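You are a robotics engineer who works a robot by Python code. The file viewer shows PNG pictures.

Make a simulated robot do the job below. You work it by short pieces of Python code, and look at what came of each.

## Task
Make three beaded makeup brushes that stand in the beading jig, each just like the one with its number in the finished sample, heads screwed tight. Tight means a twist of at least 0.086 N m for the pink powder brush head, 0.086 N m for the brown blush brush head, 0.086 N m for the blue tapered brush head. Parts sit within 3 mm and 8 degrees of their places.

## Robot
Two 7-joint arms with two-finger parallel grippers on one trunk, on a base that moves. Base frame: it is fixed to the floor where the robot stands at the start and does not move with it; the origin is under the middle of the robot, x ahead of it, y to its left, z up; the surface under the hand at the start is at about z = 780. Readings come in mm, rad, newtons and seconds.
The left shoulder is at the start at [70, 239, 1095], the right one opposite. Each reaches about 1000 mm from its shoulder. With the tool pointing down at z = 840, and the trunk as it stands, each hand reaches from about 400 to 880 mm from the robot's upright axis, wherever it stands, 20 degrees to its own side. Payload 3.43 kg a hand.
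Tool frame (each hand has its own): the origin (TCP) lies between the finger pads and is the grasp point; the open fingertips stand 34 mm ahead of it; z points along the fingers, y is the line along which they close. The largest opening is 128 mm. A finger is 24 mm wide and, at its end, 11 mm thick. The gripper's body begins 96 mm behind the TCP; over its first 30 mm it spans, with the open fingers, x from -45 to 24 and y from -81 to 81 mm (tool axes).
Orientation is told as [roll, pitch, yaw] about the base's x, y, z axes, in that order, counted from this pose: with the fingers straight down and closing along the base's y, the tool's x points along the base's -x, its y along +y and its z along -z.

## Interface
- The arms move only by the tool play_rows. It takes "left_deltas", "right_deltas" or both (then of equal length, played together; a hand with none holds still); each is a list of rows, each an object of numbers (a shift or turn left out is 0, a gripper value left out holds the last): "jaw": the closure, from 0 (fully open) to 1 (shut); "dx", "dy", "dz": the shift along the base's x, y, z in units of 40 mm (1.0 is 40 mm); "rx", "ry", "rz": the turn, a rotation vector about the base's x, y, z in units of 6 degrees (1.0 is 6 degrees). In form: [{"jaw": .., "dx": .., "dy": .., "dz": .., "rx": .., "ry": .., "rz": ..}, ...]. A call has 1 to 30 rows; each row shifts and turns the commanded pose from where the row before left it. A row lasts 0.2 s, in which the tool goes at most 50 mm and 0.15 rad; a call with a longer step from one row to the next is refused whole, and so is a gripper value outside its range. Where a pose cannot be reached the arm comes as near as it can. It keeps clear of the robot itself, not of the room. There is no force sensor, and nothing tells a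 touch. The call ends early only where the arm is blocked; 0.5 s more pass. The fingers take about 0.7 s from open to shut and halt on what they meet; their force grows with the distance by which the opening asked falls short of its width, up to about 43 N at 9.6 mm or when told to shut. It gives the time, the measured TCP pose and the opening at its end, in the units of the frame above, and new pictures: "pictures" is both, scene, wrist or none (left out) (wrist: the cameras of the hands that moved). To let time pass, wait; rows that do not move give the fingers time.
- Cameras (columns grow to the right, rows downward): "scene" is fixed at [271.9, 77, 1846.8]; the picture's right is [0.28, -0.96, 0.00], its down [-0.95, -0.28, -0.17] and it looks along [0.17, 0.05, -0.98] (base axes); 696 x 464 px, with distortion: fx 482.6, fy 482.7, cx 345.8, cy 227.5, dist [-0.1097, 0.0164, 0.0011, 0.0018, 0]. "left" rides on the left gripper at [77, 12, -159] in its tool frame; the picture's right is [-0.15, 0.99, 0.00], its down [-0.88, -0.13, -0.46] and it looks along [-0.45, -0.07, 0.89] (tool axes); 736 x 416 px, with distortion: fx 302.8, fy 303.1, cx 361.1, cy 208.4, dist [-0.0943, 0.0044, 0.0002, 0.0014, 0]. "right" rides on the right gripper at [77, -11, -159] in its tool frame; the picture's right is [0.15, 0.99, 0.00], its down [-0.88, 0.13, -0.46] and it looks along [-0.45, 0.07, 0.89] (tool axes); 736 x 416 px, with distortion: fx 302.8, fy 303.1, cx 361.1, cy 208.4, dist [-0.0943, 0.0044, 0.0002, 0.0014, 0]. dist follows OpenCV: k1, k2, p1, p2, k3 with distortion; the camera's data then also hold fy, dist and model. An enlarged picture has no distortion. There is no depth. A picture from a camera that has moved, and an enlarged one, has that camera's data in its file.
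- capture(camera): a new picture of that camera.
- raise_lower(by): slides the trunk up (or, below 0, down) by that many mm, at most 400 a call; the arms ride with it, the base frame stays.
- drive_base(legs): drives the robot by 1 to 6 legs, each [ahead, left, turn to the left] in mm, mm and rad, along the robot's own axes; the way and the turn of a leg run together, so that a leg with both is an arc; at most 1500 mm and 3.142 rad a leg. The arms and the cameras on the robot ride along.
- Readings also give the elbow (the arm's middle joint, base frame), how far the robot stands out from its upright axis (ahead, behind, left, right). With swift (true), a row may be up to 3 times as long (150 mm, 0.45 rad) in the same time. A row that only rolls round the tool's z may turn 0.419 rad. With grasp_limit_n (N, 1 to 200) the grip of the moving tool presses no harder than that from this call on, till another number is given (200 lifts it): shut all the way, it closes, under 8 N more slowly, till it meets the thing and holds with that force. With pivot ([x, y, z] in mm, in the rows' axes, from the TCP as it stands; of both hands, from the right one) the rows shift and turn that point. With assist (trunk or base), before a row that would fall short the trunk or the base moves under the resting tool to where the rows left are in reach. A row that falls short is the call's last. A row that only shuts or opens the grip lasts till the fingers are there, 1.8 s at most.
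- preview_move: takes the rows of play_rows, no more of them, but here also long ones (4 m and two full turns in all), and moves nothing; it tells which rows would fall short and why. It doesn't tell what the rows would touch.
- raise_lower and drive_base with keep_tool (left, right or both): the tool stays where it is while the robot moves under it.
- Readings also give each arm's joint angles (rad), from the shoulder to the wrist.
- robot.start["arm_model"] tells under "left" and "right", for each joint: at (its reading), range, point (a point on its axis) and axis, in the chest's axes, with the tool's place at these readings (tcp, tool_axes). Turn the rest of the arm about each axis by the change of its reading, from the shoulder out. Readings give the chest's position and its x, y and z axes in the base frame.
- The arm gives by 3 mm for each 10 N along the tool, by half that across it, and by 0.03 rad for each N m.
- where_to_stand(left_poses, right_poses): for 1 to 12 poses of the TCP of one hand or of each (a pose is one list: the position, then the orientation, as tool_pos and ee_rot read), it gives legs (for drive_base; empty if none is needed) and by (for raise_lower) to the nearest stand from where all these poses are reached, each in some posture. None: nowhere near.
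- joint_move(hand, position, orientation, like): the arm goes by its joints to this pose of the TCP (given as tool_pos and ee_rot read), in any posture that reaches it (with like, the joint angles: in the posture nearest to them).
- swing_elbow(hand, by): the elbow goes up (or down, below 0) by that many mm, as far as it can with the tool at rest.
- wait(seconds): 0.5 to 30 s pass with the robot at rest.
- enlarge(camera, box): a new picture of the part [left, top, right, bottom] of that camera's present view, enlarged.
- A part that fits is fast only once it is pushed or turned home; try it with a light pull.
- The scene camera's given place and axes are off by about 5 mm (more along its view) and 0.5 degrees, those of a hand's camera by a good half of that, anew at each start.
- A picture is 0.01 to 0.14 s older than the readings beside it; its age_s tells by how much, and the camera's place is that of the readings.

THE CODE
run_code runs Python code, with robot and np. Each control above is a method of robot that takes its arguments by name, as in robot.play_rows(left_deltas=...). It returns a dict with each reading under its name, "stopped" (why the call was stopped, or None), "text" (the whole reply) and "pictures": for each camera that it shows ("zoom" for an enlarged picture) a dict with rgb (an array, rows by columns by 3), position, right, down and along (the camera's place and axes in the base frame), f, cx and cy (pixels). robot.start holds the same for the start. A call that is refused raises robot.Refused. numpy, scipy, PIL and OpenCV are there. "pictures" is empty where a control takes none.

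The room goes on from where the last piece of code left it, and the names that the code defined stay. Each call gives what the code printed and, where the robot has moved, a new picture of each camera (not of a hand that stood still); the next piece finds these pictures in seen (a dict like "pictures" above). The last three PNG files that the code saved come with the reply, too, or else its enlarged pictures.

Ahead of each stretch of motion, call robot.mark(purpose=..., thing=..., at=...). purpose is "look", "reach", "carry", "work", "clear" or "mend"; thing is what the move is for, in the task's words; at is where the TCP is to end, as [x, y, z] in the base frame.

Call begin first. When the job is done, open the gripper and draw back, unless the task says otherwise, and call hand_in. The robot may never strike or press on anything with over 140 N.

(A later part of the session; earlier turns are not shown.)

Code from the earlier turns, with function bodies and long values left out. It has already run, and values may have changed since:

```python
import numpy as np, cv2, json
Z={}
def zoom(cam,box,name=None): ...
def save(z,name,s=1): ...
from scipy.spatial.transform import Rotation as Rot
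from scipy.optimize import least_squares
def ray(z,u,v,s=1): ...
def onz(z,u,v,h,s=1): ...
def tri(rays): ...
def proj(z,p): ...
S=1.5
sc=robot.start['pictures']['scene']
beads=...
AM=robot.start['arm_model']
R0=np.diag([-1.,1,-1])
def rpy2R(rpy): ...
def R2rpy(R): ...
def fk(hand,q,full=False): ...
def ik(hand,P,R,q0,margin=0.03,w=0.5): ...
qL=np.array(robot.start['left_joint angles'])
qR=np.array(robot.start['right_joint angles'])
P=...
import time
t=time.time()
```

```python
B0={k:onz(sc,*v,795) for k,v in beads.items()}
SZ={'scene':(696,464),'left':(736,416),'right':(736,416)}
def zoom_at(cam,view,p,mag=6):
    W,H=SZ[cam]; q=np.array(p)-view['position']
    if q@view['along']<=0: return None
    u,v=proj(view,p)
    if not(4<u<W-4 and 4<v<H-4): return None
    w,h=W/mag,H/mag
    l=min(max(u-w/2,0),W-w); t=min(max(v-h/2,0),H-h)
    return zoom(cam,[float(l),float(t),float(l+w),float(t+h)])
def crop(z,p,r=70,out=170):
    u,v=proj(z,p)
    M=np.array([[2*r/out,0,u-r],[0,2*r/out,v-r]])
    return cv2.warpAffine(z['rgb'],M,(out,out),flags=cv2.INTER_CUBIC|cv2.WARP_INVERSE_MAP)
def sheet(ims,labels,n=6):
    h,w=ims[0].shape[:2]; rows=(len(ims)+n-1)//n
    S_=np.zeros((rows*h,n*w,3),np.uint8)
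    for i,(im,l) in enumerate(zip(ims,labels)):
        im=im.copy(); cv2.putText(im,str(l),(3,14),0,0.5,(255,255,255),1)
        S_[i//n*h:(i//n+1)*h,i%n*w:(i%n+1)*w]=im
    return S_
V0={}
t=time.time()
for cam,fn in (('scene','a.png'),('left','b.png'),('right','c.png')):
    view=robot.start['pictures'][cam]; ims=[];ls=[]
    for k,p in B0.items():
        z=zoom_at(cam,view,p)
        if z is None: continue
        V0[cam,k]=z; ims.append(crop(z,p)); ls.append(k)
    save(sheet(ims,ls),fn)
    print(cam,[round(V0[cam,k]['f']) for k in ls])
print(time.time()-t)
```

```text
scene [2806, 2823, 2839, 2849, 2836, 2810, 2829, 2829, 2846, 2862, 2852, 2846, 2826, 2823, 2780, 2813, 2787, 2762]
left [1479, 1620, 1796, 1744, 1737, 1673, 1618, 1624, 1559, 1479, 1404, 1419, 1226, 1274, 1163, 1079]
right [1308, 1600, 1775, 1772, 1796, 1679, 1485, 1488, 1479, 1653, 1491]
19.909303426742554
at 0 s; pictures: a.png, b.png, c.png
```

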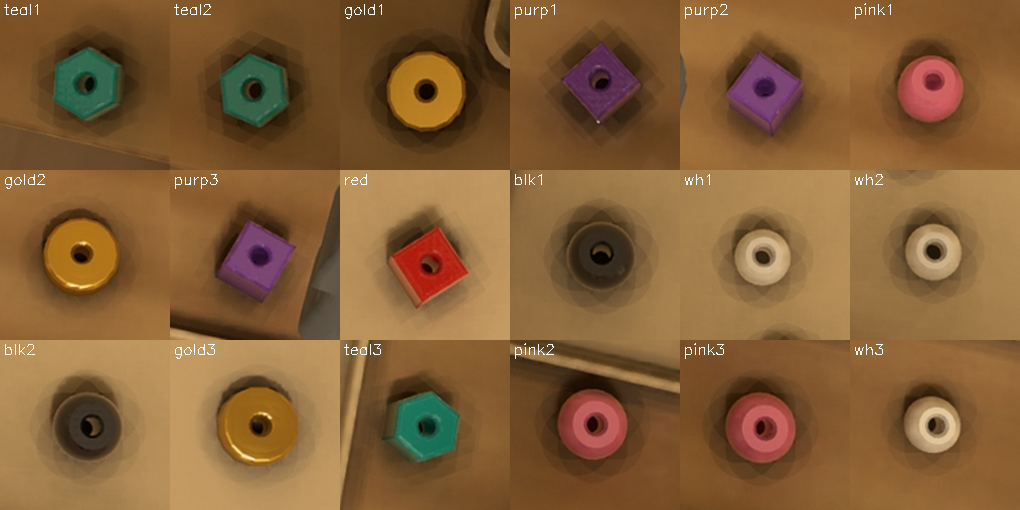

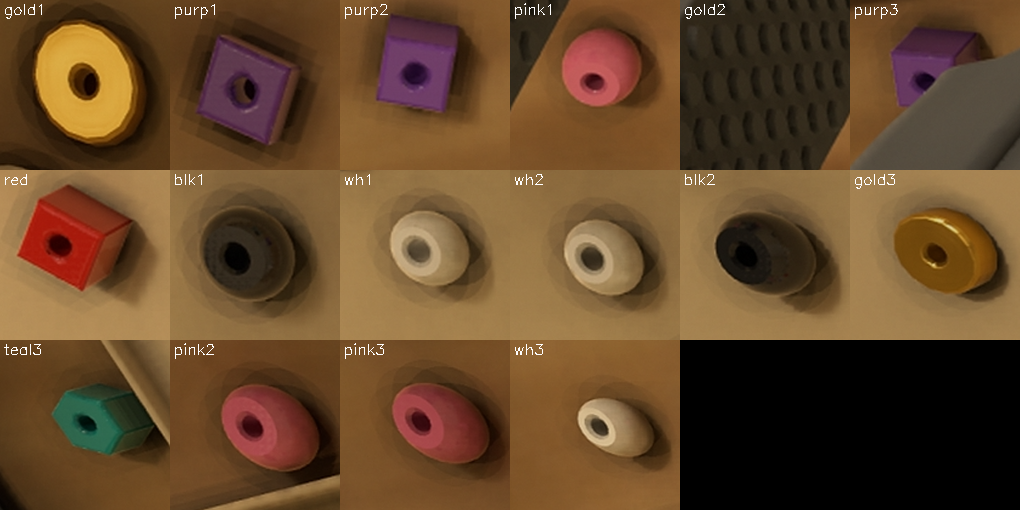

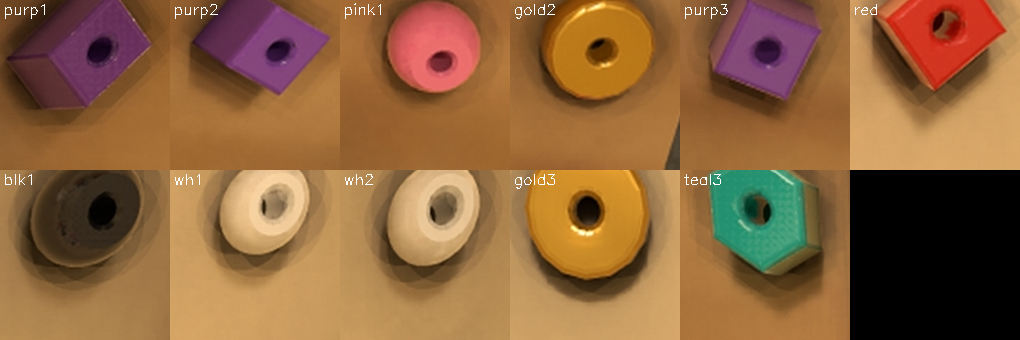

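```python
def ik(hand,P,R,q0,margin=0.03,w=0.5,n=40):
    rg=np.array(AM[hand]['range']); lo=rg[:,0]+margin; hi=rg[:,1]-margin
    q0=np.clip(q0,lo+1e-3,hi-1e-3)
    def f(q):
        p,r=fk(hand,q)
        return np.r_[p-P,300*Rot.from_matrix(r@R.T).as_rotvec(),w*(q-q0)]
    def J(q):
        p,r,pts,ax=fk(hand,q,True)
        return np.vstack([np.cross(ax,p-pts).T,300*ax.T,w*np.eye(7)])
    s=least_squares(f,q0,J,bounds=(lo,hi),max_nfev=n)
    return s.x,np.linalg.norm(s.fun[:6])
P=[[251,279,818],[251,279,880],[270,196,880],[297,140,880],[304,-51,818],[295,-167,818],[428,-239,818],[536,-180,870],[536,-180,950],[665,54,818],[575,322,1000],[477,405,1000],[477,405,850],[640,-55,860],[610,-230,860],[793,262,860]]
for H in (1345,1395,1200):
    chest=np.array([4,1,H]); print(H)
    for p in P:
        q,e=ik('left',np.array(p)-chest,rpy2R([0,0,0]),qL)
        print('  ',p,round(e,1),q)
    for p,r in (([560,-480,950],[0.7,0,0]),([560,-450,950],[0.7,0,0]),([620,-450,950],[0.7,0,0]),([560,-450,1000],[0.6,0,0])):
        q,e=ik('right',np.array(p)-chest,rpy2R(r),qR); print(' R',p,round(e,1),q,fk('right',q,True)[2][3]+chest)
save(zoom("scene",[455,75,525,135],"s_sample3"),'a.png',1.5)
```

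```text
1345
   [251, 279, 818] 0.0 [ 0.74  1.06 -1.8   2.41 -2.58  1.32 -1.6 ]
   [251, 279, 880] 22.8 [ 1.32  0.96 -2.37  2.48 -2.48  1.14 -1.36]
   [270, 196, 880] 11.5 [ 1.19  0.72 -2.14  2.48 -2.39  1.35 -1.2 ]
   [297, 140, 880] 0.0 [ 0.89  0.65 -1.71  2.43 -2.33  1.63 -1.35]
   [304, -51, 818] 0.0 [ 0.97  0.13 -1.88  2.   -2.27  1.51 -1.15]
   [295, -167, 818] 0.0 [ 1.01 -0.16 -1.92  1.74 -2.16  1.44 -1.11]
   [428, -239, 818] 0.0 [ 1.03 -0.28 -1.77  1.23 -2.05  1.37 -1.53]
   [536, -180, 870] 0.0 [ 1.21 -0.17 -1.75  1.19 -1.86  1.33 -1.72]
   [536, -180, 950] 0.0 [ 1.32 -0.14 -1.69  1.32 -1.79  1.43 -1.66]
   [665, 54, 818] 0.0 [ 1.14  0.2  -1.62  1.1  -1.9   1.26 -2.19]
   [575, 322, 1000] 0.0 [ 1.28  0.93 -1.47  1.83 -1.77  1.49 -2.24]
   [477, 405, 1000] 0.0 [ 1.18  1.23 -1.42  2.07 -1.79  1.44 -2.3 ]
   [477, 405, 850] 0.0 [ 0.87  1.12 -1.39  1.88 -2.01  1.23 -2.33]
   [640, -55, 860] 0.0 [ 1.23  0.03 -1.72  1.09 -1.81  1.28 -2.02]
   [610, -230, 860] 10.9 [ 1.13 -0.37 -1.57  0.66 -1.95  1.33 -2.07]
   [793, 262, 860] 0.3 [ 1.24  0.18 -1.63  0.34 -1.57  1.23 -2.97]
 R [560, -480, 950] 38.1 [ 0.43  0.9  -0.19  1.39 -1.57  1.7  -2.97] [ 212.36 -571.25 1113.14]
 R [560, -450, 950] 23.7 [ 0.43  0.88 -0.21  1.41 -1.57  1.69 -2.97] [ 216.37 -563.91 1105.38]
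 R [620, -450, 950] 38.7 [ 0.62  0.85 -0.4   1.26 -1.57  1.63 -2.97] [ 264.9  -553.51 1127.1 ]
 R [560, -450, 1000] 0.0 [ 0.64  1.07 -0.58  1.46 -1.38  1.54 -2.97] [ 222.75 -607.2  1185.06]
1395
   [251, 279, 818] 0.0 [ 0.67  1.01 -1.81  2.28 -2.64  1.23 -1.61]
   [251, 279, 880] 0.0 [ 0.76  1.07 -1.8   2.44 -2.57  1.34 -1.59]
   [270, 196, 880] 0.0 [ 0.78  0.82 -1.77  2.41 -2.51  1.5  -1.46]
   [297, 140, 880] 0.0 [ 0.87  0.65 -1.8   2.32 -2.42  1.52 -1.38]
   [304, -51, 818] 0.0 [ 0.96  0.11 -1.98  1.89 -2.31  1.38 -1.15]
   [295, -167, 818] 0.0 [ 0.93 -0.15 -1.96  1.63 -2.23  1.38 -1.17]
   [428, -239, 818] 0.0 [ 0.91 -0.3  -1.74  1.1  -2.16  1.34 -1.62]
   [536, -180, 870] 0.0 [ 1.14 -0.19 -1.79  1.08 -1.89  1.27 -1.77]
   [536, -180, 950] 0.0 [ 1.25 -0.15 -1.73  1.25 -1.84  1.37 -1.69]
   [665, 54, 818] 0.0 [ 1.07  0.15 -1.64  0.95 -1.91  1.18 -2.26]
   [575, 322, 1000] 0.0 [ 1.24  0.91 -1.54  1.78 -1.82  1.39 -2.25]
   [477, 405, 1000] 0.0 [ 1.19  1.21 -1.57  2.02 -1.85  1.32 -2.29]
   [477, 405, 850] 0.0 [ 0.81  1.06 -1.42  1.78 -2.06  1.15 -2.35]
   [640, -55, 860] 0.0 [ 1.13 -0.01 -1.68  0.97 -1.88  1.25 -2.09]
   [610, -230, 860] 22.1 [ 1.06 -0.37 -1.57  0.61 -2.01  1.25 -2.1 ]
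   [793, 262, 860] 14.2 [ 1.18  0.16 -1.64  0.31 -1.57  1.14 -2.97]
 R [560, -480, 950] 54.8 [ 0.4   0.92 -0.3   1.38 -1.57  1.56 -2.97] [ 204.26 -573.71 1161.83]
 R [560, -450, 950] 40.9 [ 0.41  0.89 -0.32  1.4  -1.57  1.55 -2.97] [ 208.31 -566.64 1154.3 ]
 R [620, -450, 950] 54.7 [ 0.59  0.86 -0.49  1.25 -1.57  1.51 -2.97] [ 257.28 -553.73 1170.82]
 R [560, -450, 1000] 11.8 [ 0.48  0.94 -0.35  1.44 -1.57  1.61 -2.97] [ 218.52 -578.29 1177.62]
1200
   [251, 279, 818] 70.3 [ 1.7   0.94 -2.52  2.48 -2.1   0.99 -1.52]
   [251, 279, 880] 93.6 [ 1.95  0.96 -2.54  2.48 -1.75  0.99 -1.73]
   [270, 196, 880] 79.1 [ 1.71  0.64 -2.18  2.48 -1.75  1.15 -1.33]
   [297, 140, 880] 46.7 [ 1.71  0.46 -2.11  2.48 -1.78  1.18 -1.13]
   [304, -51, 818] 0.0 [ 1.15  0.09 -1.7   2.24 -2.    1.7  -1.  ]
   [295, -167, 818] 0.0 [ 1.24 -0.19 -1.76  1.96 -1.91  1.58 -0.97]
   [428, -239, 818] 0.0 [ 1.31 -0.27 -1.71  1.46 -1.81  1.48 -1.38]
   [536, -180, 870] 0.0 [ 1.42 -0.13 -1.64  1.38 -1.71  1.49 -1.63]
   [536, -180, 950] 0.0 [ 1.54 -0.12 -1.57  1.41 -1.6   1.57 -1.61]
   [665, 54, 818] 0.0 [ 1.36  0.29 -1.62  1.35 -1.75  1.42 -2.06]
   [575, 322, 1000] 0.0 [ 1.53  0.95 -1.43  1.87 -1.56  1.69 -2.22]
   [477, 405, 1000] 0.0 [ 1.53  1.25 -1.42  2.11 -1.52  1.67 -2.28]
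   [477, 405, 850] 0.0 [ 1.17  1.23 -1.42  2.07 -1.79  1.44 -2.3 ]
   [640, -55, 860] 0.0 [ 1.41  0.09 -1.62  1.3  -1.7   1.47 -1.92]
   [610, -230, 860] 0.0 [ 1.43 -0.33 -1.68  0.86 -1.63  1.44 -1.94]
   [793, 262, 860] 0.0 [ 1.43  0.38 -1.6   0.8  -1.61  1.43 -2.72]
 R [560, -480, 950] 0.0 [ 0.75  1.13 -0.53  1.39 -1.24  1.69 -2.97] [ 226.65 -618.86 1074.74]
 R [560, -450, 950] 0.0 [ 0.99  1.22 -0.96  1.47 -1.07  1.48 -2.97] [ 223.26 -632.84 1122.7 ]
 R [620, -450, 950] 0.0 [ 0.94  1.   -0.67  1.24 -1.29  1.7  -2.97] [ 286.72 -587.95 1074.57]
 R [560, -450, 1000] 0.0 [ 1.17  1.24 -1.05  1.54 -1.12  1.55 -2.85] [ 228.61 -635.32 1151.39]
at 0 s; pictures: a.png
```

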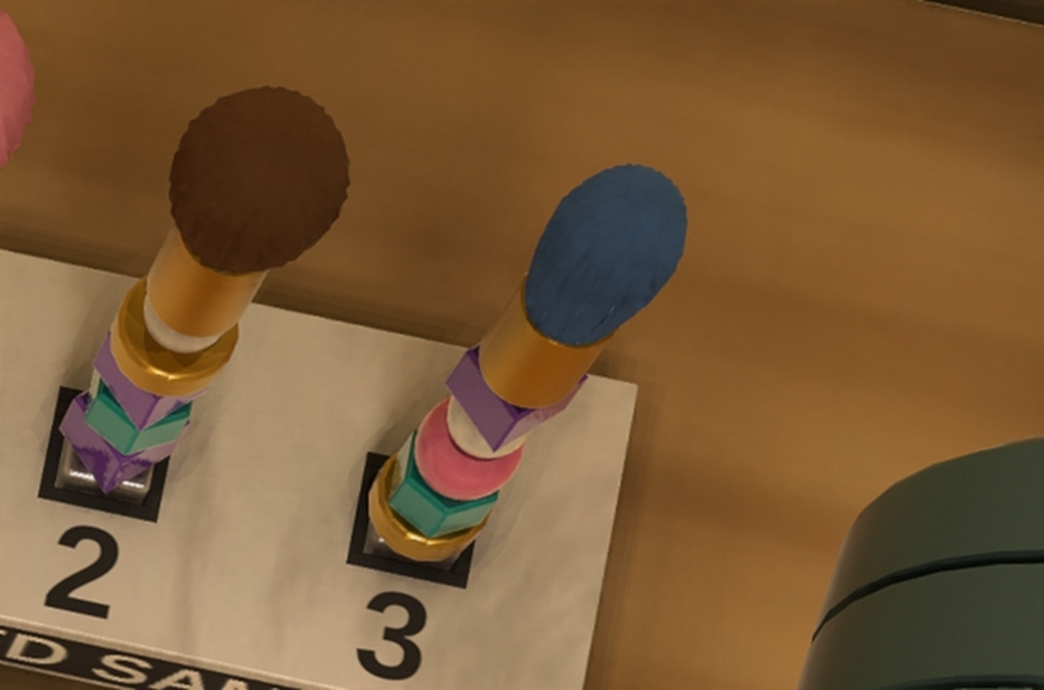

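```python
def tool_of(r,h): return np.array(r[h+'_tool_pos'],float), rpy2R(r[h+'_ee_rot'])
CAM0={}
for h in ('left','right'):
    p,R=tool_of(robot.start,h); v=robot.start['pictures'][h]
    Rc=np.c_[v['right'],v['down'],v['along']]
    CAM0[h]=(R.T@(v['position']-p),R.T@Rc); print(h,CAM0[h][0],np.round(CAM0[h][1].T,4).tolist())
def view_for(h,p,R):
    v=dict(robot.start['pictures'][h]); t,Rc=CAM0[h]; M=R@Rc
    v.update(position=p+R@t,right=M[:,0],down=M[:,1],along=M[:,2]); return v
chest=np.array([4,1,1200])
for x in (450,520):
  for rpy in ([0.6,0,0],[0.6,0,-0.2],[0.7,0,-0.2],[0.6,-0.2,-0.2],[0.7,-0.2,-0.3]):
    p=np.array([x,-480,940.]); R=rpy2R(rpy)
    q,e=ik('right',p-chest,R,qR); v=view_for('right',p,R); v2=view_for('right',p+[0,0,195],R)
    print(x,rpy,round(e,1),q,v['position'],[proj(v,a).round() for a in ([575,322,890],[477,405,890])],proj(v2,[526,363,850]).round())
```

```text
left [  77.3    12.53 -157.83] [[-0.1465, 0.9893, 0.0016], [-0.88, -0.1295, -0.4572], [-0.452, -0.0683, 0.8893]]
right [  79.31  -12.02 -160.65] [[0.1478, 0.989, 0.0015], [-0.8798, 0.1321, -0.4566], [-0.4518, 0.0663, 0.8897]]
450 [0.6, 0, 0] 0.0 [ 0.37  1.48 -0.46  1.78 -1.08  1.38 -2.97] [ 370.69 -580.63 1065.81] [array([602., 195.]), array([628., 157.])] [533. 146.]
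450 [0.6, 0, -0.2] 0.0 [ 1.39  1.58 -1.58  1.85 -1.04  1.16 -2.84] [ 352.28 -562.87 1065.81] [array([633., 133.]), array([658.,  89.])] [554.  88.]
450 [0.7, 0, -0.2] 0.0 [ 1.39  1.59 -1.61  1.81 -0.91  1.14 -2.96] [ 349.88 -574.69 1055.13] [array([598., 123.]), array([620.,  80.])] [522.  82.]
450 [0.6, -0.2, -0.2] 0.0 [ 1.48  1.67 -1.69  1.96 -1.11  0.98 -2.92] [ 329.33 -558.22 1047.54] [array([638., 131.]), array([673.,  89.])] [570.  70.]
450 [0.7, -0.2, -0.3] 0.0 [ 1.53  1.7  -1.78  1.95 -1.02  0.89 -2.95] [ 320.59 -557.93 1037.08] [array([623.,  89.]), array([655.,  45.])] [551.  32.]
520 [0.6, 0, 0] 0.0 [ 0.91  1.33 -0.93  1.58 -1.13  1.46 -2.97] [ 440.69 -580.63 1065.81] [array([615., 169.]), array([640., 131.])] [542. 123.]
520 [0.6, 0, -0.2] 0.0 [ 0.98  1.41 -1.06  1.66 -1.1   1.28 -2.81] [ 422.28 -562.87 1065.81] [array([644., 104.]), array([668.,  59.])] [561.  62.]
520 [0.7, 0, -0.2] 0.0 [ 0.9   1.41 -1.01  1.62 -0.99  1.25 -2.9 ] [ 419.88 -574.69 1055.13] [array([608.,  95.]), array([630.,  51.])] [528.  56.]
520 [0.6, -0.2, -0.2] 0.0 [ 1.3   1.51 -1.48  1.79 -1.1   1.01 -2.91] [ 399.33 -558.22 1047.54] [array([656., 103.]), array([689.,  61.])] [582.  44.]
520 [0.7, -0.2, -0.3] 0.0 [ 1.31  1.54 -1.53  1.79 -0.99  0.91 -2.94] [ 390.59 -557.93 1037.08] [array([639.,  61.]), array([670.,  16.])] [561.   5.]
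at 0 s; pictures: none, as the robot has not moved
```

```python
JP={'j1':[575.6,321.8,811],'j2':[526.3,363.4,811],'j3':[477.5,405.3,811],'c1':[579.5,267.5,811],'c2':[631.7,326.5,811],'c3':[473.5,459.9,811],'c4':[422.1,400.6,811]}
for cam in ('left','right'):
    view=robot.start['pictures'][cam]
    for k,p in JP.items(): V0[cam,k]=zoom_at(cam,view,p)
for cam in ('left','right','scene'):
    view=robot.start['pictures'][cam]
    for k,p in (('rodA',[531,-95,840]),('rodB',[534,-138,840]),('rodC',[536,-180,840])): V0[cam,k]=zoom_at(cam,view,p)
V0['left','fingA']=zoom('left',[200,160,322,229]); V0['left','fingB']=zoom('left',[410,130,532,199])
save(V0['left','j2'],'a.png',1.5); save(V0['left','fingA'],'b.png',1.5); save(V0['left','fingB'],'c.png',1.5)
print({k:(v['f'],v['cx'],v['cy']) for k,v in V0.items() if k[1] in('j2','fingA','fingB')})
```

```text
{('left', 'j2'): (1753.7, -35.9, 548.1), ('right', 'j2'): (1292.8, -980.7, 360.1), ('left', 'fingA'): (1748.9, 962.4, 291.3), ('left', 'fingB'): (1737.4, -281.3, 468.3)}
at 0 s; pictures: a.png, b.png, c.png
```

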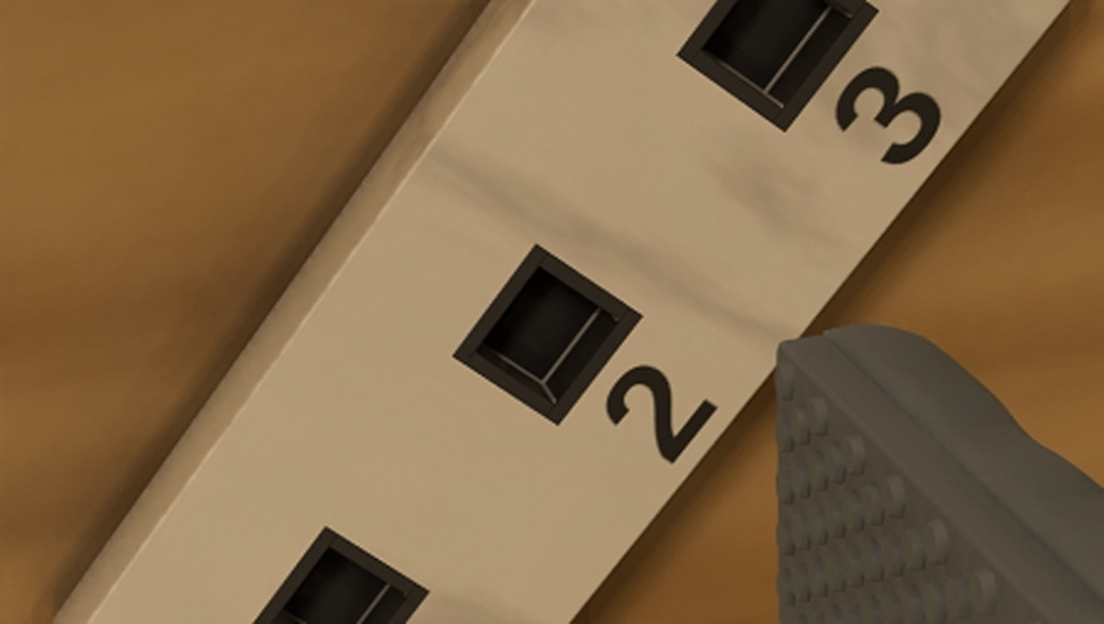

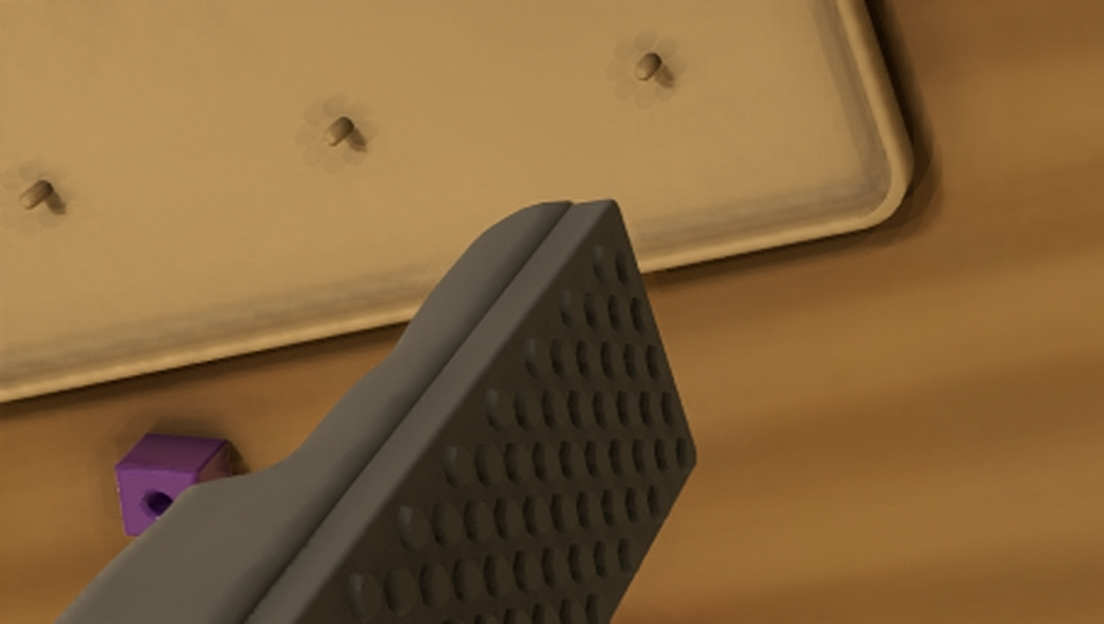

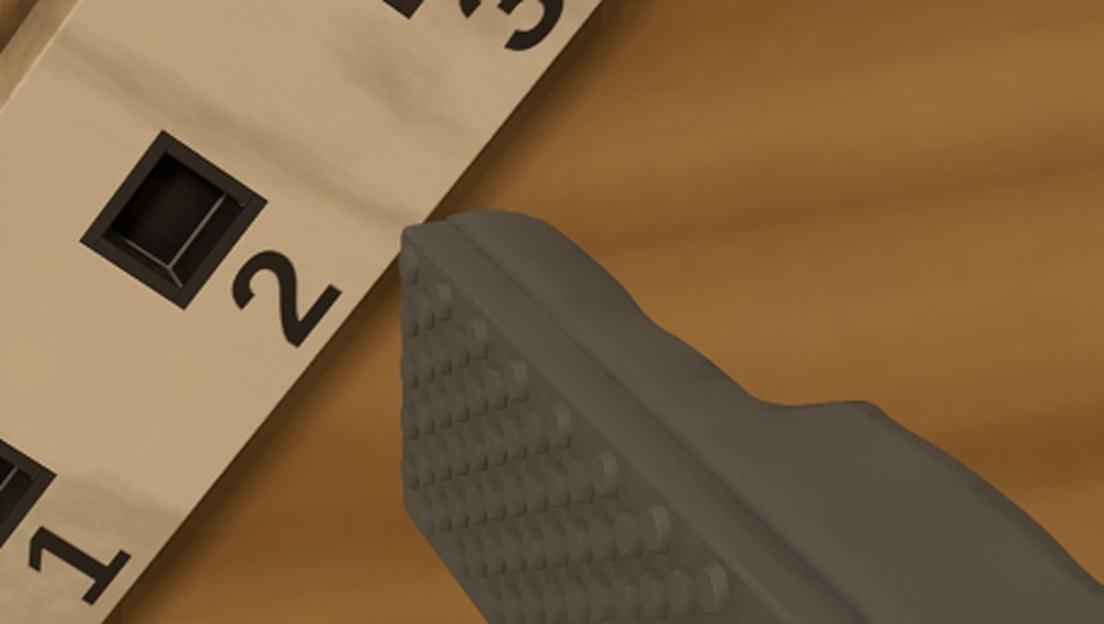

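```python
def tool_view(z,h='left',t=None,Rc=None):
    v=dict(z); 
    t=CAM0[h][0] if t is None else t; Rc=CAM0[h][1] if Rc is None else Rc
    v.update(position=np.array(t,float),right=Rc[:,0],down=Rc[:,1],along=Rc[:,2]); return v
FC=[('fingA',(613,201),(12,-64.1,34)),('fingA',(696,463),(-12,-64.1,34)),('fingB',(402,230),(12,64.1,34)),('fingB',(404,497),(-12,64.1,34))]
for k,uv,p in FC:
    print(k,p,onz(tool_view(V0['left',k],t=[77,12,-159]),*uv,34,1.5))
z=V0['left','j2']
for nm,uv in (('o1',(537,244)),('o2',(643,315)),('o3',(558,425)),('o4',(453,355)),('i1',(541,268)),('i2',(620,319)),('i3',(555,402)),('i4',(476,350))):
    print(nm,onz(z,*uv,810,1.5))
o,d=ray(z,543,380,1.5); p3=onz(z,555,402,810,1.5)
for h in (800,796,794,792,790): print(h,onz(z,543,380,h,1.5)-p3)
z=Z['r_rods']
print([onz(z,*uv,806,1.5) for uv in ((763,350),(873,355),(801,400),(829,400))])
print([onz(z,*uv,878,1.5) for uv in ((800,465),(829,465))])
```

```text
fingA (12, -64.1, 34) [  9.26 -64.78  34.  ]
fingA (-12, -64.1, 34) [-14.42 -64.74  34.  ]
fingB (12, 64.1, 34) [ 9.8  65.14 34.  ]
fingB (-12, 64.1, 34) [-12.41  65.22  34.  ]
o1 [512.58 363.28 810.  ]
o2 [528.61 381.94 810.  ]
o3 [547.49 365.65 810.  ]
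o4 [531.12 347.01 810.  ]
i1 [517.11 363.8  810.  ]
i2 [528.76 377.74 810.  ]
i3 [542.92 365.28 810.  ]
i4 [530.79 351.26 810.  ]
800 [ -1.12  -0.18 -10.  ]
796 [  0.27   0.56 -14.  ]
794 [  0.96   0.93 -16.  ]
792 [  1.65   1.31 -18.  ]
790 [  2.35   1.68 -20.  ]
[array([ 526.95, -104.17,  806.  ]), array([525.12, -86.45, 806.  ]), array([534.03, -96.94, 806.  ]), array([533.36, -92.43, 806.  ])]
[array([526.01, -97.56, 878.  ]), array([525.42, -93.63, 878.  ])]
at 0 s; pictures: none, as the robot has not moved
```

```python
CMD={h:list(tool_of(robot.start,h)) for h in ('left','right')}
LOG=[]
def yawR(deg): return rpy2R([0,0,np.radians(deg)])
def yaw_of(R): return np.degrees(R2rpy(R)[2])
def smooth_path(pts,rad=40):
    pts=[np.array(p,float) for p in pts]; out=[pts[0]]
    for i in range(1,len(pts)-1):
        a,b,c=pts[i-1],pts[i],pts[i+1]
        la,lc=np.linalg.norm(a-b),np.linalg.norm(c-b)
        r=rad[i-1] if isinstance(rad,(list,tuple)) else rad
        ra=min(r,la*(0.5 if i>1 else 0.9)); rc=min(r,lc*(0.5 if i<len(pts)-2 else 0.9))
        A=b+(a-b)/max(la,1e-9)*ra; C=b+(c-b)/max(lc,1e-9)*rc
        for t in np.linspace(0,1,25): out.append((1-t)**2*A+2*t*(1-t)*b+t*t*C)
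    out.append(pts[-1]); out=np.array(out)
    s=np.r_[0,np.cumsum(np.linalg.norm(np.diff(out,axis=0),axis=1))]
    return out,s
def ease(n,ramp=2):
    v=np.array([min(1,(i+1)/(ramp+1),(n-i)/(ramp+1)) for i in range(n)]); return np.r_[0,np.cumsum(v)]/v.sum()
def plan(h,way,R1=None,jaw=None,vmax=44,n=None,rad=40,rot_win=(0,1),jaw_at=0.0,dyaw=None):
    p0,Ra=CMD[h]; path,s=smooth_path([p0]+list(way),rad)
    rv=np.zeros(3) if R1 is None else Rot.from_matrix(R1@Ra.T).as_rotvec()
    if dyaw is not None: rv=np.array([0,0,np.radians(dyaw)])
    for m in ([n] if n else range(1,61)):
        u=ease(m); P=np.c_[[np.interp(u*s[-1],s,path[:,k]) for k in range(3)]].T if s[-1]>1e-9 else np.tile(p0,(m+1,1))
        w=np.clip((u-rot_win[0])/(rot_win[1]-rot_win[0]),0,1)
        if np.max(np.diff(u))*s[-1]<=vmax and np.max(np.diff(w))*np.linalg.norm(rv)<=0.14: break
    rows=[]
    for i in range(m):
        d=(P[i+1]-P[i])/40; r=np.degrees(rv*(w[i+1]-w[i]))/6
        row=dict(dx=float(d[0]),dy=float(d[1]),dz=float(d[2]),rx=float(r[0]),ry=float(r[1]),rz=float(r[2]))
        if jaw is not None and u[i]>=jaw_at: row['jaw']=float(jaw)
        rows.append(row)
    return rows
def apply_rows(h,rows):
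    p,R=CMD[h]; p=p.copy()
    for r in rows:
        p+=40*np.array([r.get(k,0) for k in('dx','dy','dz')]); R=Rot.from_rotvec(np.radians(6)*np.array([r.get(k,0) for k in('rx','ry','rz')])).as_matrix()@R
    return [p,R]
def J(op): return float(np.clip(1-op/128.2,0,1))
LAST={}
def play(L=None,Rr=None,**kw):
    a={}
    if L is not None: a['left_deltas']=L
    if Rr is not None: a['right_deltas']=Rr
    r=robot.play_rows(**a,**kw)
    if L is not None: CMD['left']=apply_rows('left',L)
    if Rr is not None: CMD['right']=apply_rows('right',Rr)
    LAST['r']=r; LOG.append((r['time'],CMD['left'][0].copy(),CMD['left'][1].copy(),{k:v for k,v in r.items() if k not in('pictures',)}))
    p,R=tool_of(r,'left')
    print('t',r['time'],'stop',r['stopped'],'pos',p,'err',p-CMD['left'][0],'roterr(mrad)',1000*Rot.from_matrix(R@CMD['left'][1].T).as_rotvec(),'open',r['left_opening'],'chest',r['chest position'][2],'q',r['left_joint angles'])
    return r
robot.mark(purpose="reach",thing="first brush rod",at=[531,-95,940])
r=robot.raise_lower(by=300,keep_tool="both"); print(r['text'])
```

```text
time: 5.0
left_tool_pos: [451.3, 263.4, 1123.8]
left_ee_rot: [-0.001, 0.002, 0.003]
left_opening: 128.2
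left_joint angles: [1.361, 0.988, -1.422, 2.309, -1.676, 1.627, -1.831]
left_elbow: [327.0, 578.3, 1342.5]
right_tool_pos: [513.2, -95.5, 1069.6]
right_ee_rot: [-0.001, 0.003, -0.001]
right_opening: 128.2
right_joint angles: [1.288, 0.527, -1.464, 2.014, -1.808, 1.642, -1.677]
right_elbow: [443.1, -427.6, 1293.3]
trunk travel left (down, up): [-875.0, 65.0]
robot x, y, heading: [-2.8, -1.3, 0.0]
stands out: [559.0, 299.0, 653.0, 495.0]
chest position: [4.8, 1.2, 1394.7]
chest axes: [[1.0, 0.0, -0.0038], [0.0, 1.0, -0.0007], [0.0038, 0.0007, 1.0]]
at 5 s; pictures: scene
```

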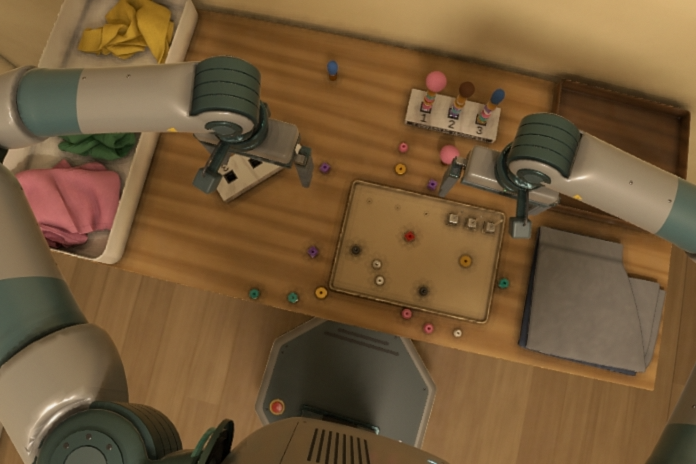

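```python
def cap(cam): return robot.capture(camera=cam)['pictures'][cam]
for h in ('left','right'):
    v=cap(h); p,R=tool_of(r,h); Rc=np.c_[v['right'],v['down'],v['along']]
    print(h,v['position'],R.T@(v['position']-p),np.round((R.T@Rc).T,4).tolist())
V1={}
vl=cap('left')
for k in ('j1','j2','j3'): V1['left',k]=zoom_at('left',vl,JP[k])
print(V1['left','j2']['position'],V0['left','j2']['position'])
save(V1['left','j2'],'a.png',1.5)
CMD={h:list(tool_of(r,h)) for h in ('left','right')}
Lr=plan('left',[[531,-95,1000],[531,-95,945]],yawR(3.7),jaw=J(26),rad=90,n=14)
Rr=plan('right',[[480,-480,1135]],rpy2R([0.65,0,-0.2]),n=12)+[{}]*2
print(max(40*np.linalg.norm([x['dx'],x['dy'],x['dz']]) for x in Lr),max(40*np.linalg.norm([x.get(k,0) for k in('dx','dy','dz')]) for x in Rr))
print(robot.preview_move(left_deltas=Lr,right_deltas=Rr)['text'])
```

```text
left [ 374.5  275.8 1281.9] [  77.08   12.47 -157.96] [[-0.1485, 0.989, 0.0004], [-0.8803, -0.132, -0.4557], [-0.4507, -0.068, 0.8901]]
right [ 436.9 -105.2 1228.4] [  76.77   -9.93 -158.56] [[0.1479, 0.989, 0.0006], [-0.8797, 0.1317, -0.457], [-0.452, 0.0671, 0.8895]]
[ 374.5  275.8 1281.9] [ 374.7  275.8 1282.2]
35.54700519471694 39.143281671316295
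every row is in reach
at 5 s; pictures: scene, a.png
```

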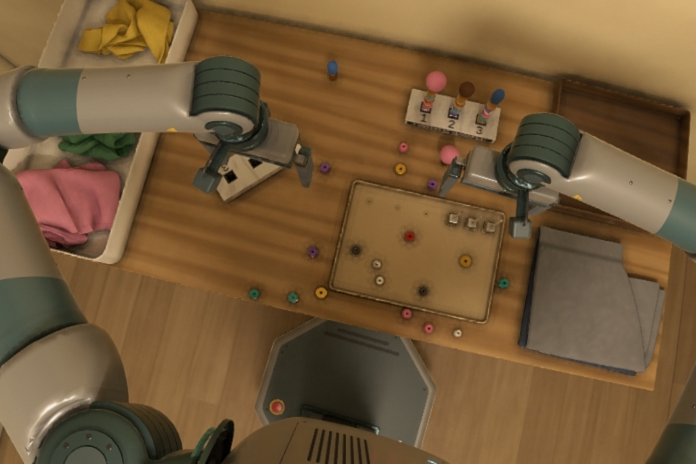

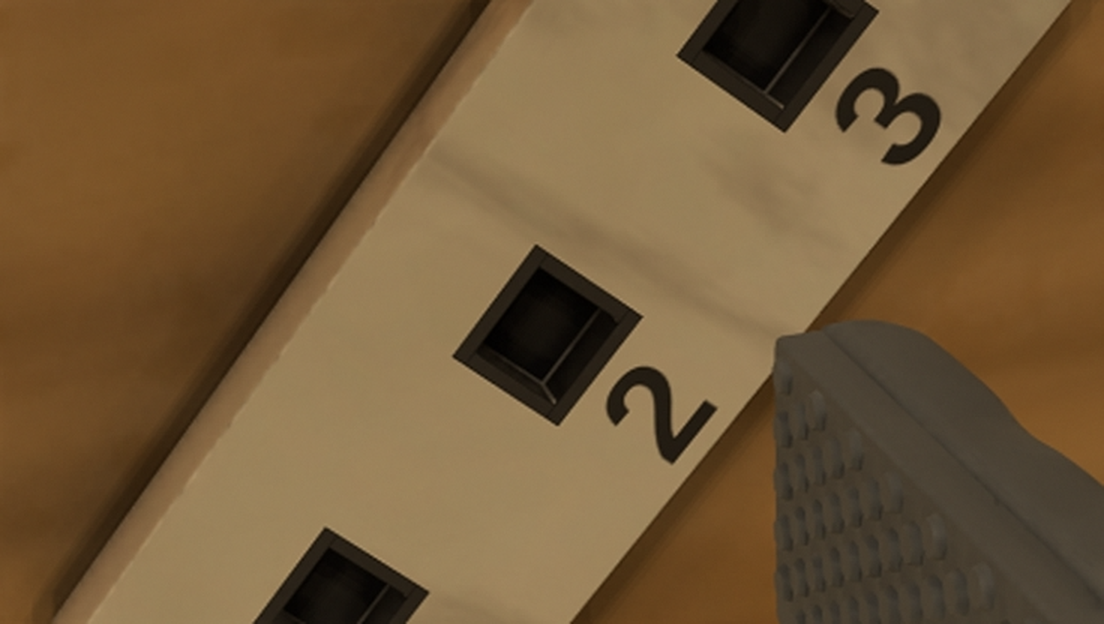

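```python
robot.mark(purpose="reach",thing="first brush rod",at=[531,-95,945])
r=play(Lr,Rr); print(r['text'])
```

```text
t 9.2 stop None pos [529.  -94.6 945.4] err [-2.   0.4  0.4] roterr(mrad) [ 2.25 -3.87 -3.57] open 25.7 chest 1395.1 q [1.166, 0.072, -1.614, 1.525, -1.977, 1.484, -1.6]
time: 9.2
left_tool_pos: [529.0, -94.6, 945.4]
left_ee_rot: [0.002, -0.004, 0.061]
left_opening: 25.7
left_joint angles: [1.166, 0.072, -1.614, 1.525, -1.977, 1.484, -1.6]
left_elbow: [464.2, 237.4, 1226.0]
right_tool_pos: [479.1, -478.6, 1136.1]
right_ee_rot: [0.653, -0.001, -0.197]
right_opening: 128.2
right_joint angles: [0.995, 1.531, -1.157, 1.778, -0.995, 1.176, -2.876]
right_elbow: [117.0, -665.6, 1381.7]
left joints allow a turn about the tool's z of: [1.396, -5.061]
right joints allow a turn about the tool's z of: [5.76, 0.0]
trunk travel left (down, up): [-875.0, 65.0]
robot x, y, heading: [-2.8, -1.3, 0.0]
stands out: [578.0, 299.0, 308.0, 737.0]
chest position: [4.1, -3.8, 1395.1]
chest axes: [[1.0, 0.0, -0.0034], [0.0, 1.0, 0.0024], [0.0034, -0.0024, 1.0]]
at 9 s; pictures: scene, right, left
```

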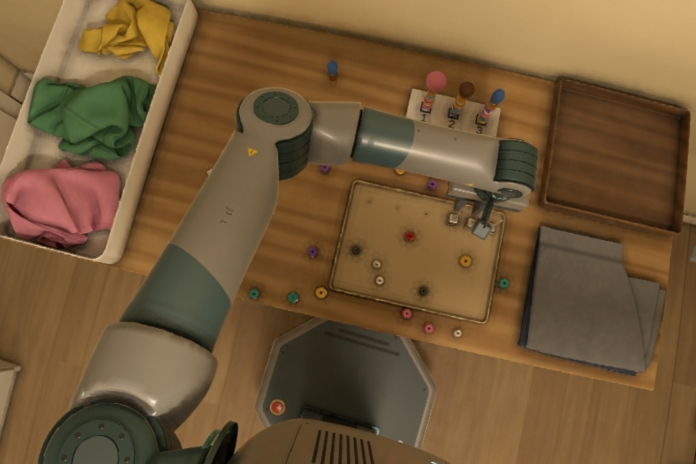

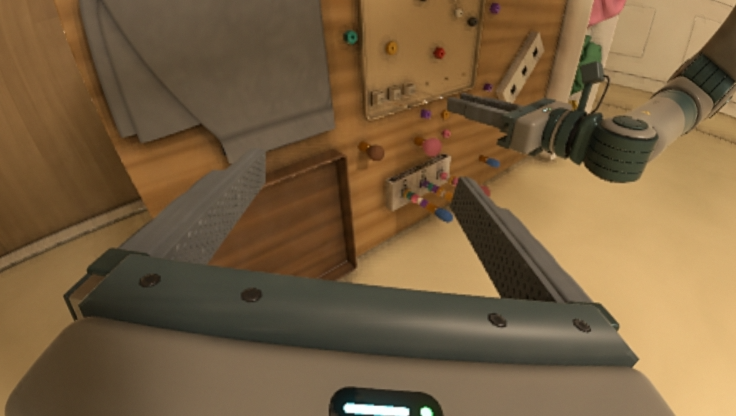

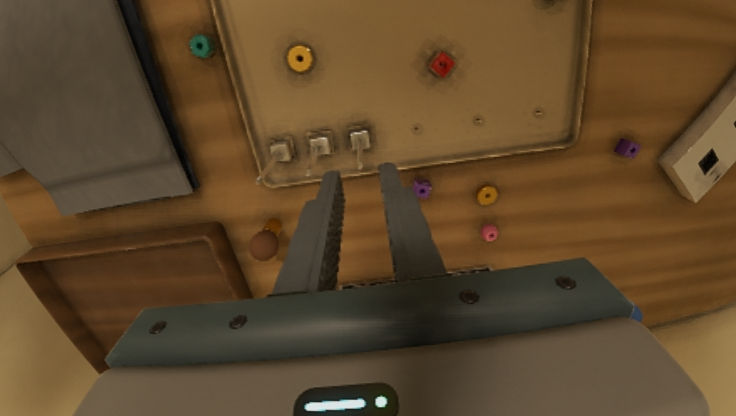

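```python
V2={}
vl=seen['left']; vr=seen['right']; V2['left']=vl; V2['right']=vr
V2['left','rodA']=zoom('left',[300,115,422,184])
V2['right','sample']=zoom('right',[380,150,502,225])
V2['right','rods']=zoom('right',[360,70,482,139])
save(V2['left','rodA'],'a.png',1.5); save(V2['right','sample'],'b.png',1.5); save(V2['right','rods'],'c.png',1.5)
for k,p in {**B0,**JP}.items():
    for cam,v in (('left',vl),('right',vr)):
        z=zoom_at(cam,v,p)
        if z is not None: V2[cam,k]=z
V2['left','rodB']=zoom('left',[245,120,367,189])
V2['left','fing']=zoom('left',[300,145,422,214])
print(vl['position'],vr['position'])
```

```text
[ 451.6  -86.6 1103.8] [ 383.1 -567.1 1256.4]
at 9 s; pictures: a.png, b.png, c.png
```

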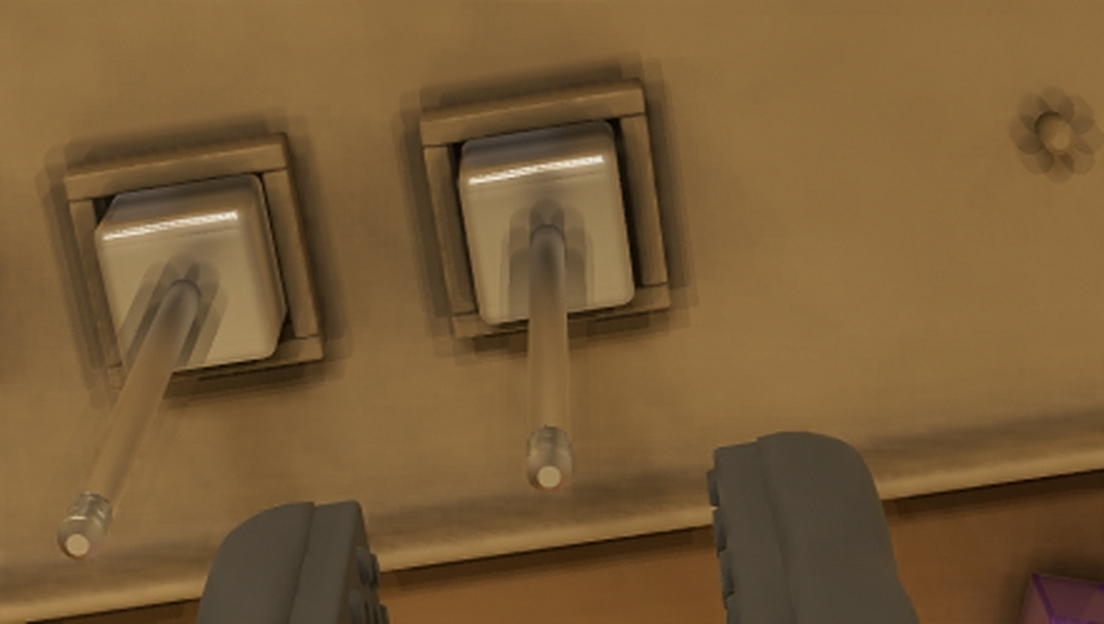

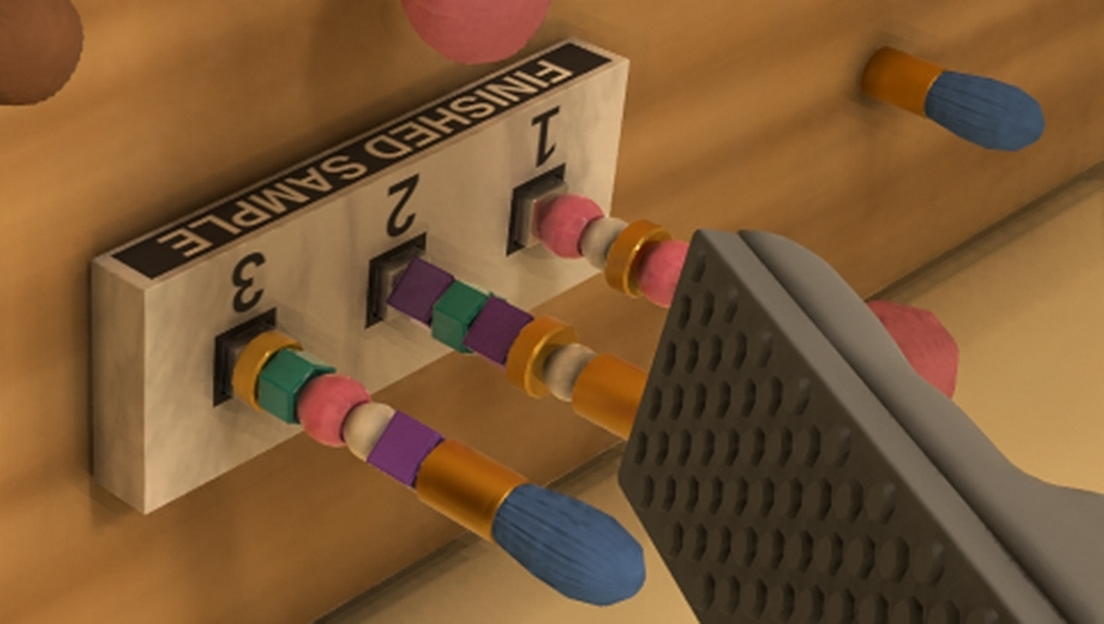

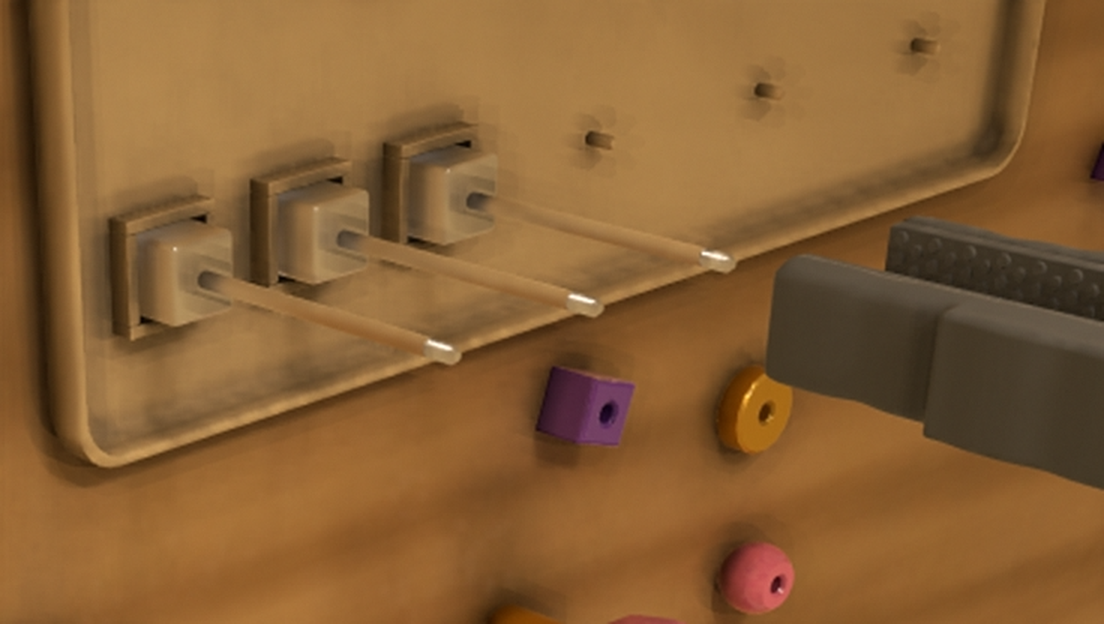

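```python
ims=[];ls=[]
for cam in ('left','right'):
    for k in ('purp3','gold2','pink1','gold3','teal3','red','purp2','wh1','wh2','purp1'):
        if (cam,k) in V2:
            ims.append(crop(V2[cam,k],B0[k],r=130 if cam=='left' else 70,out=260)); ls.append(cam[0]+k)
save(sheet(ims,ls,5),'a.png')
save(V2['left','fing'],'b.png',1.5)
```

```text
at 9 s; pictures: a.png, b.png
```

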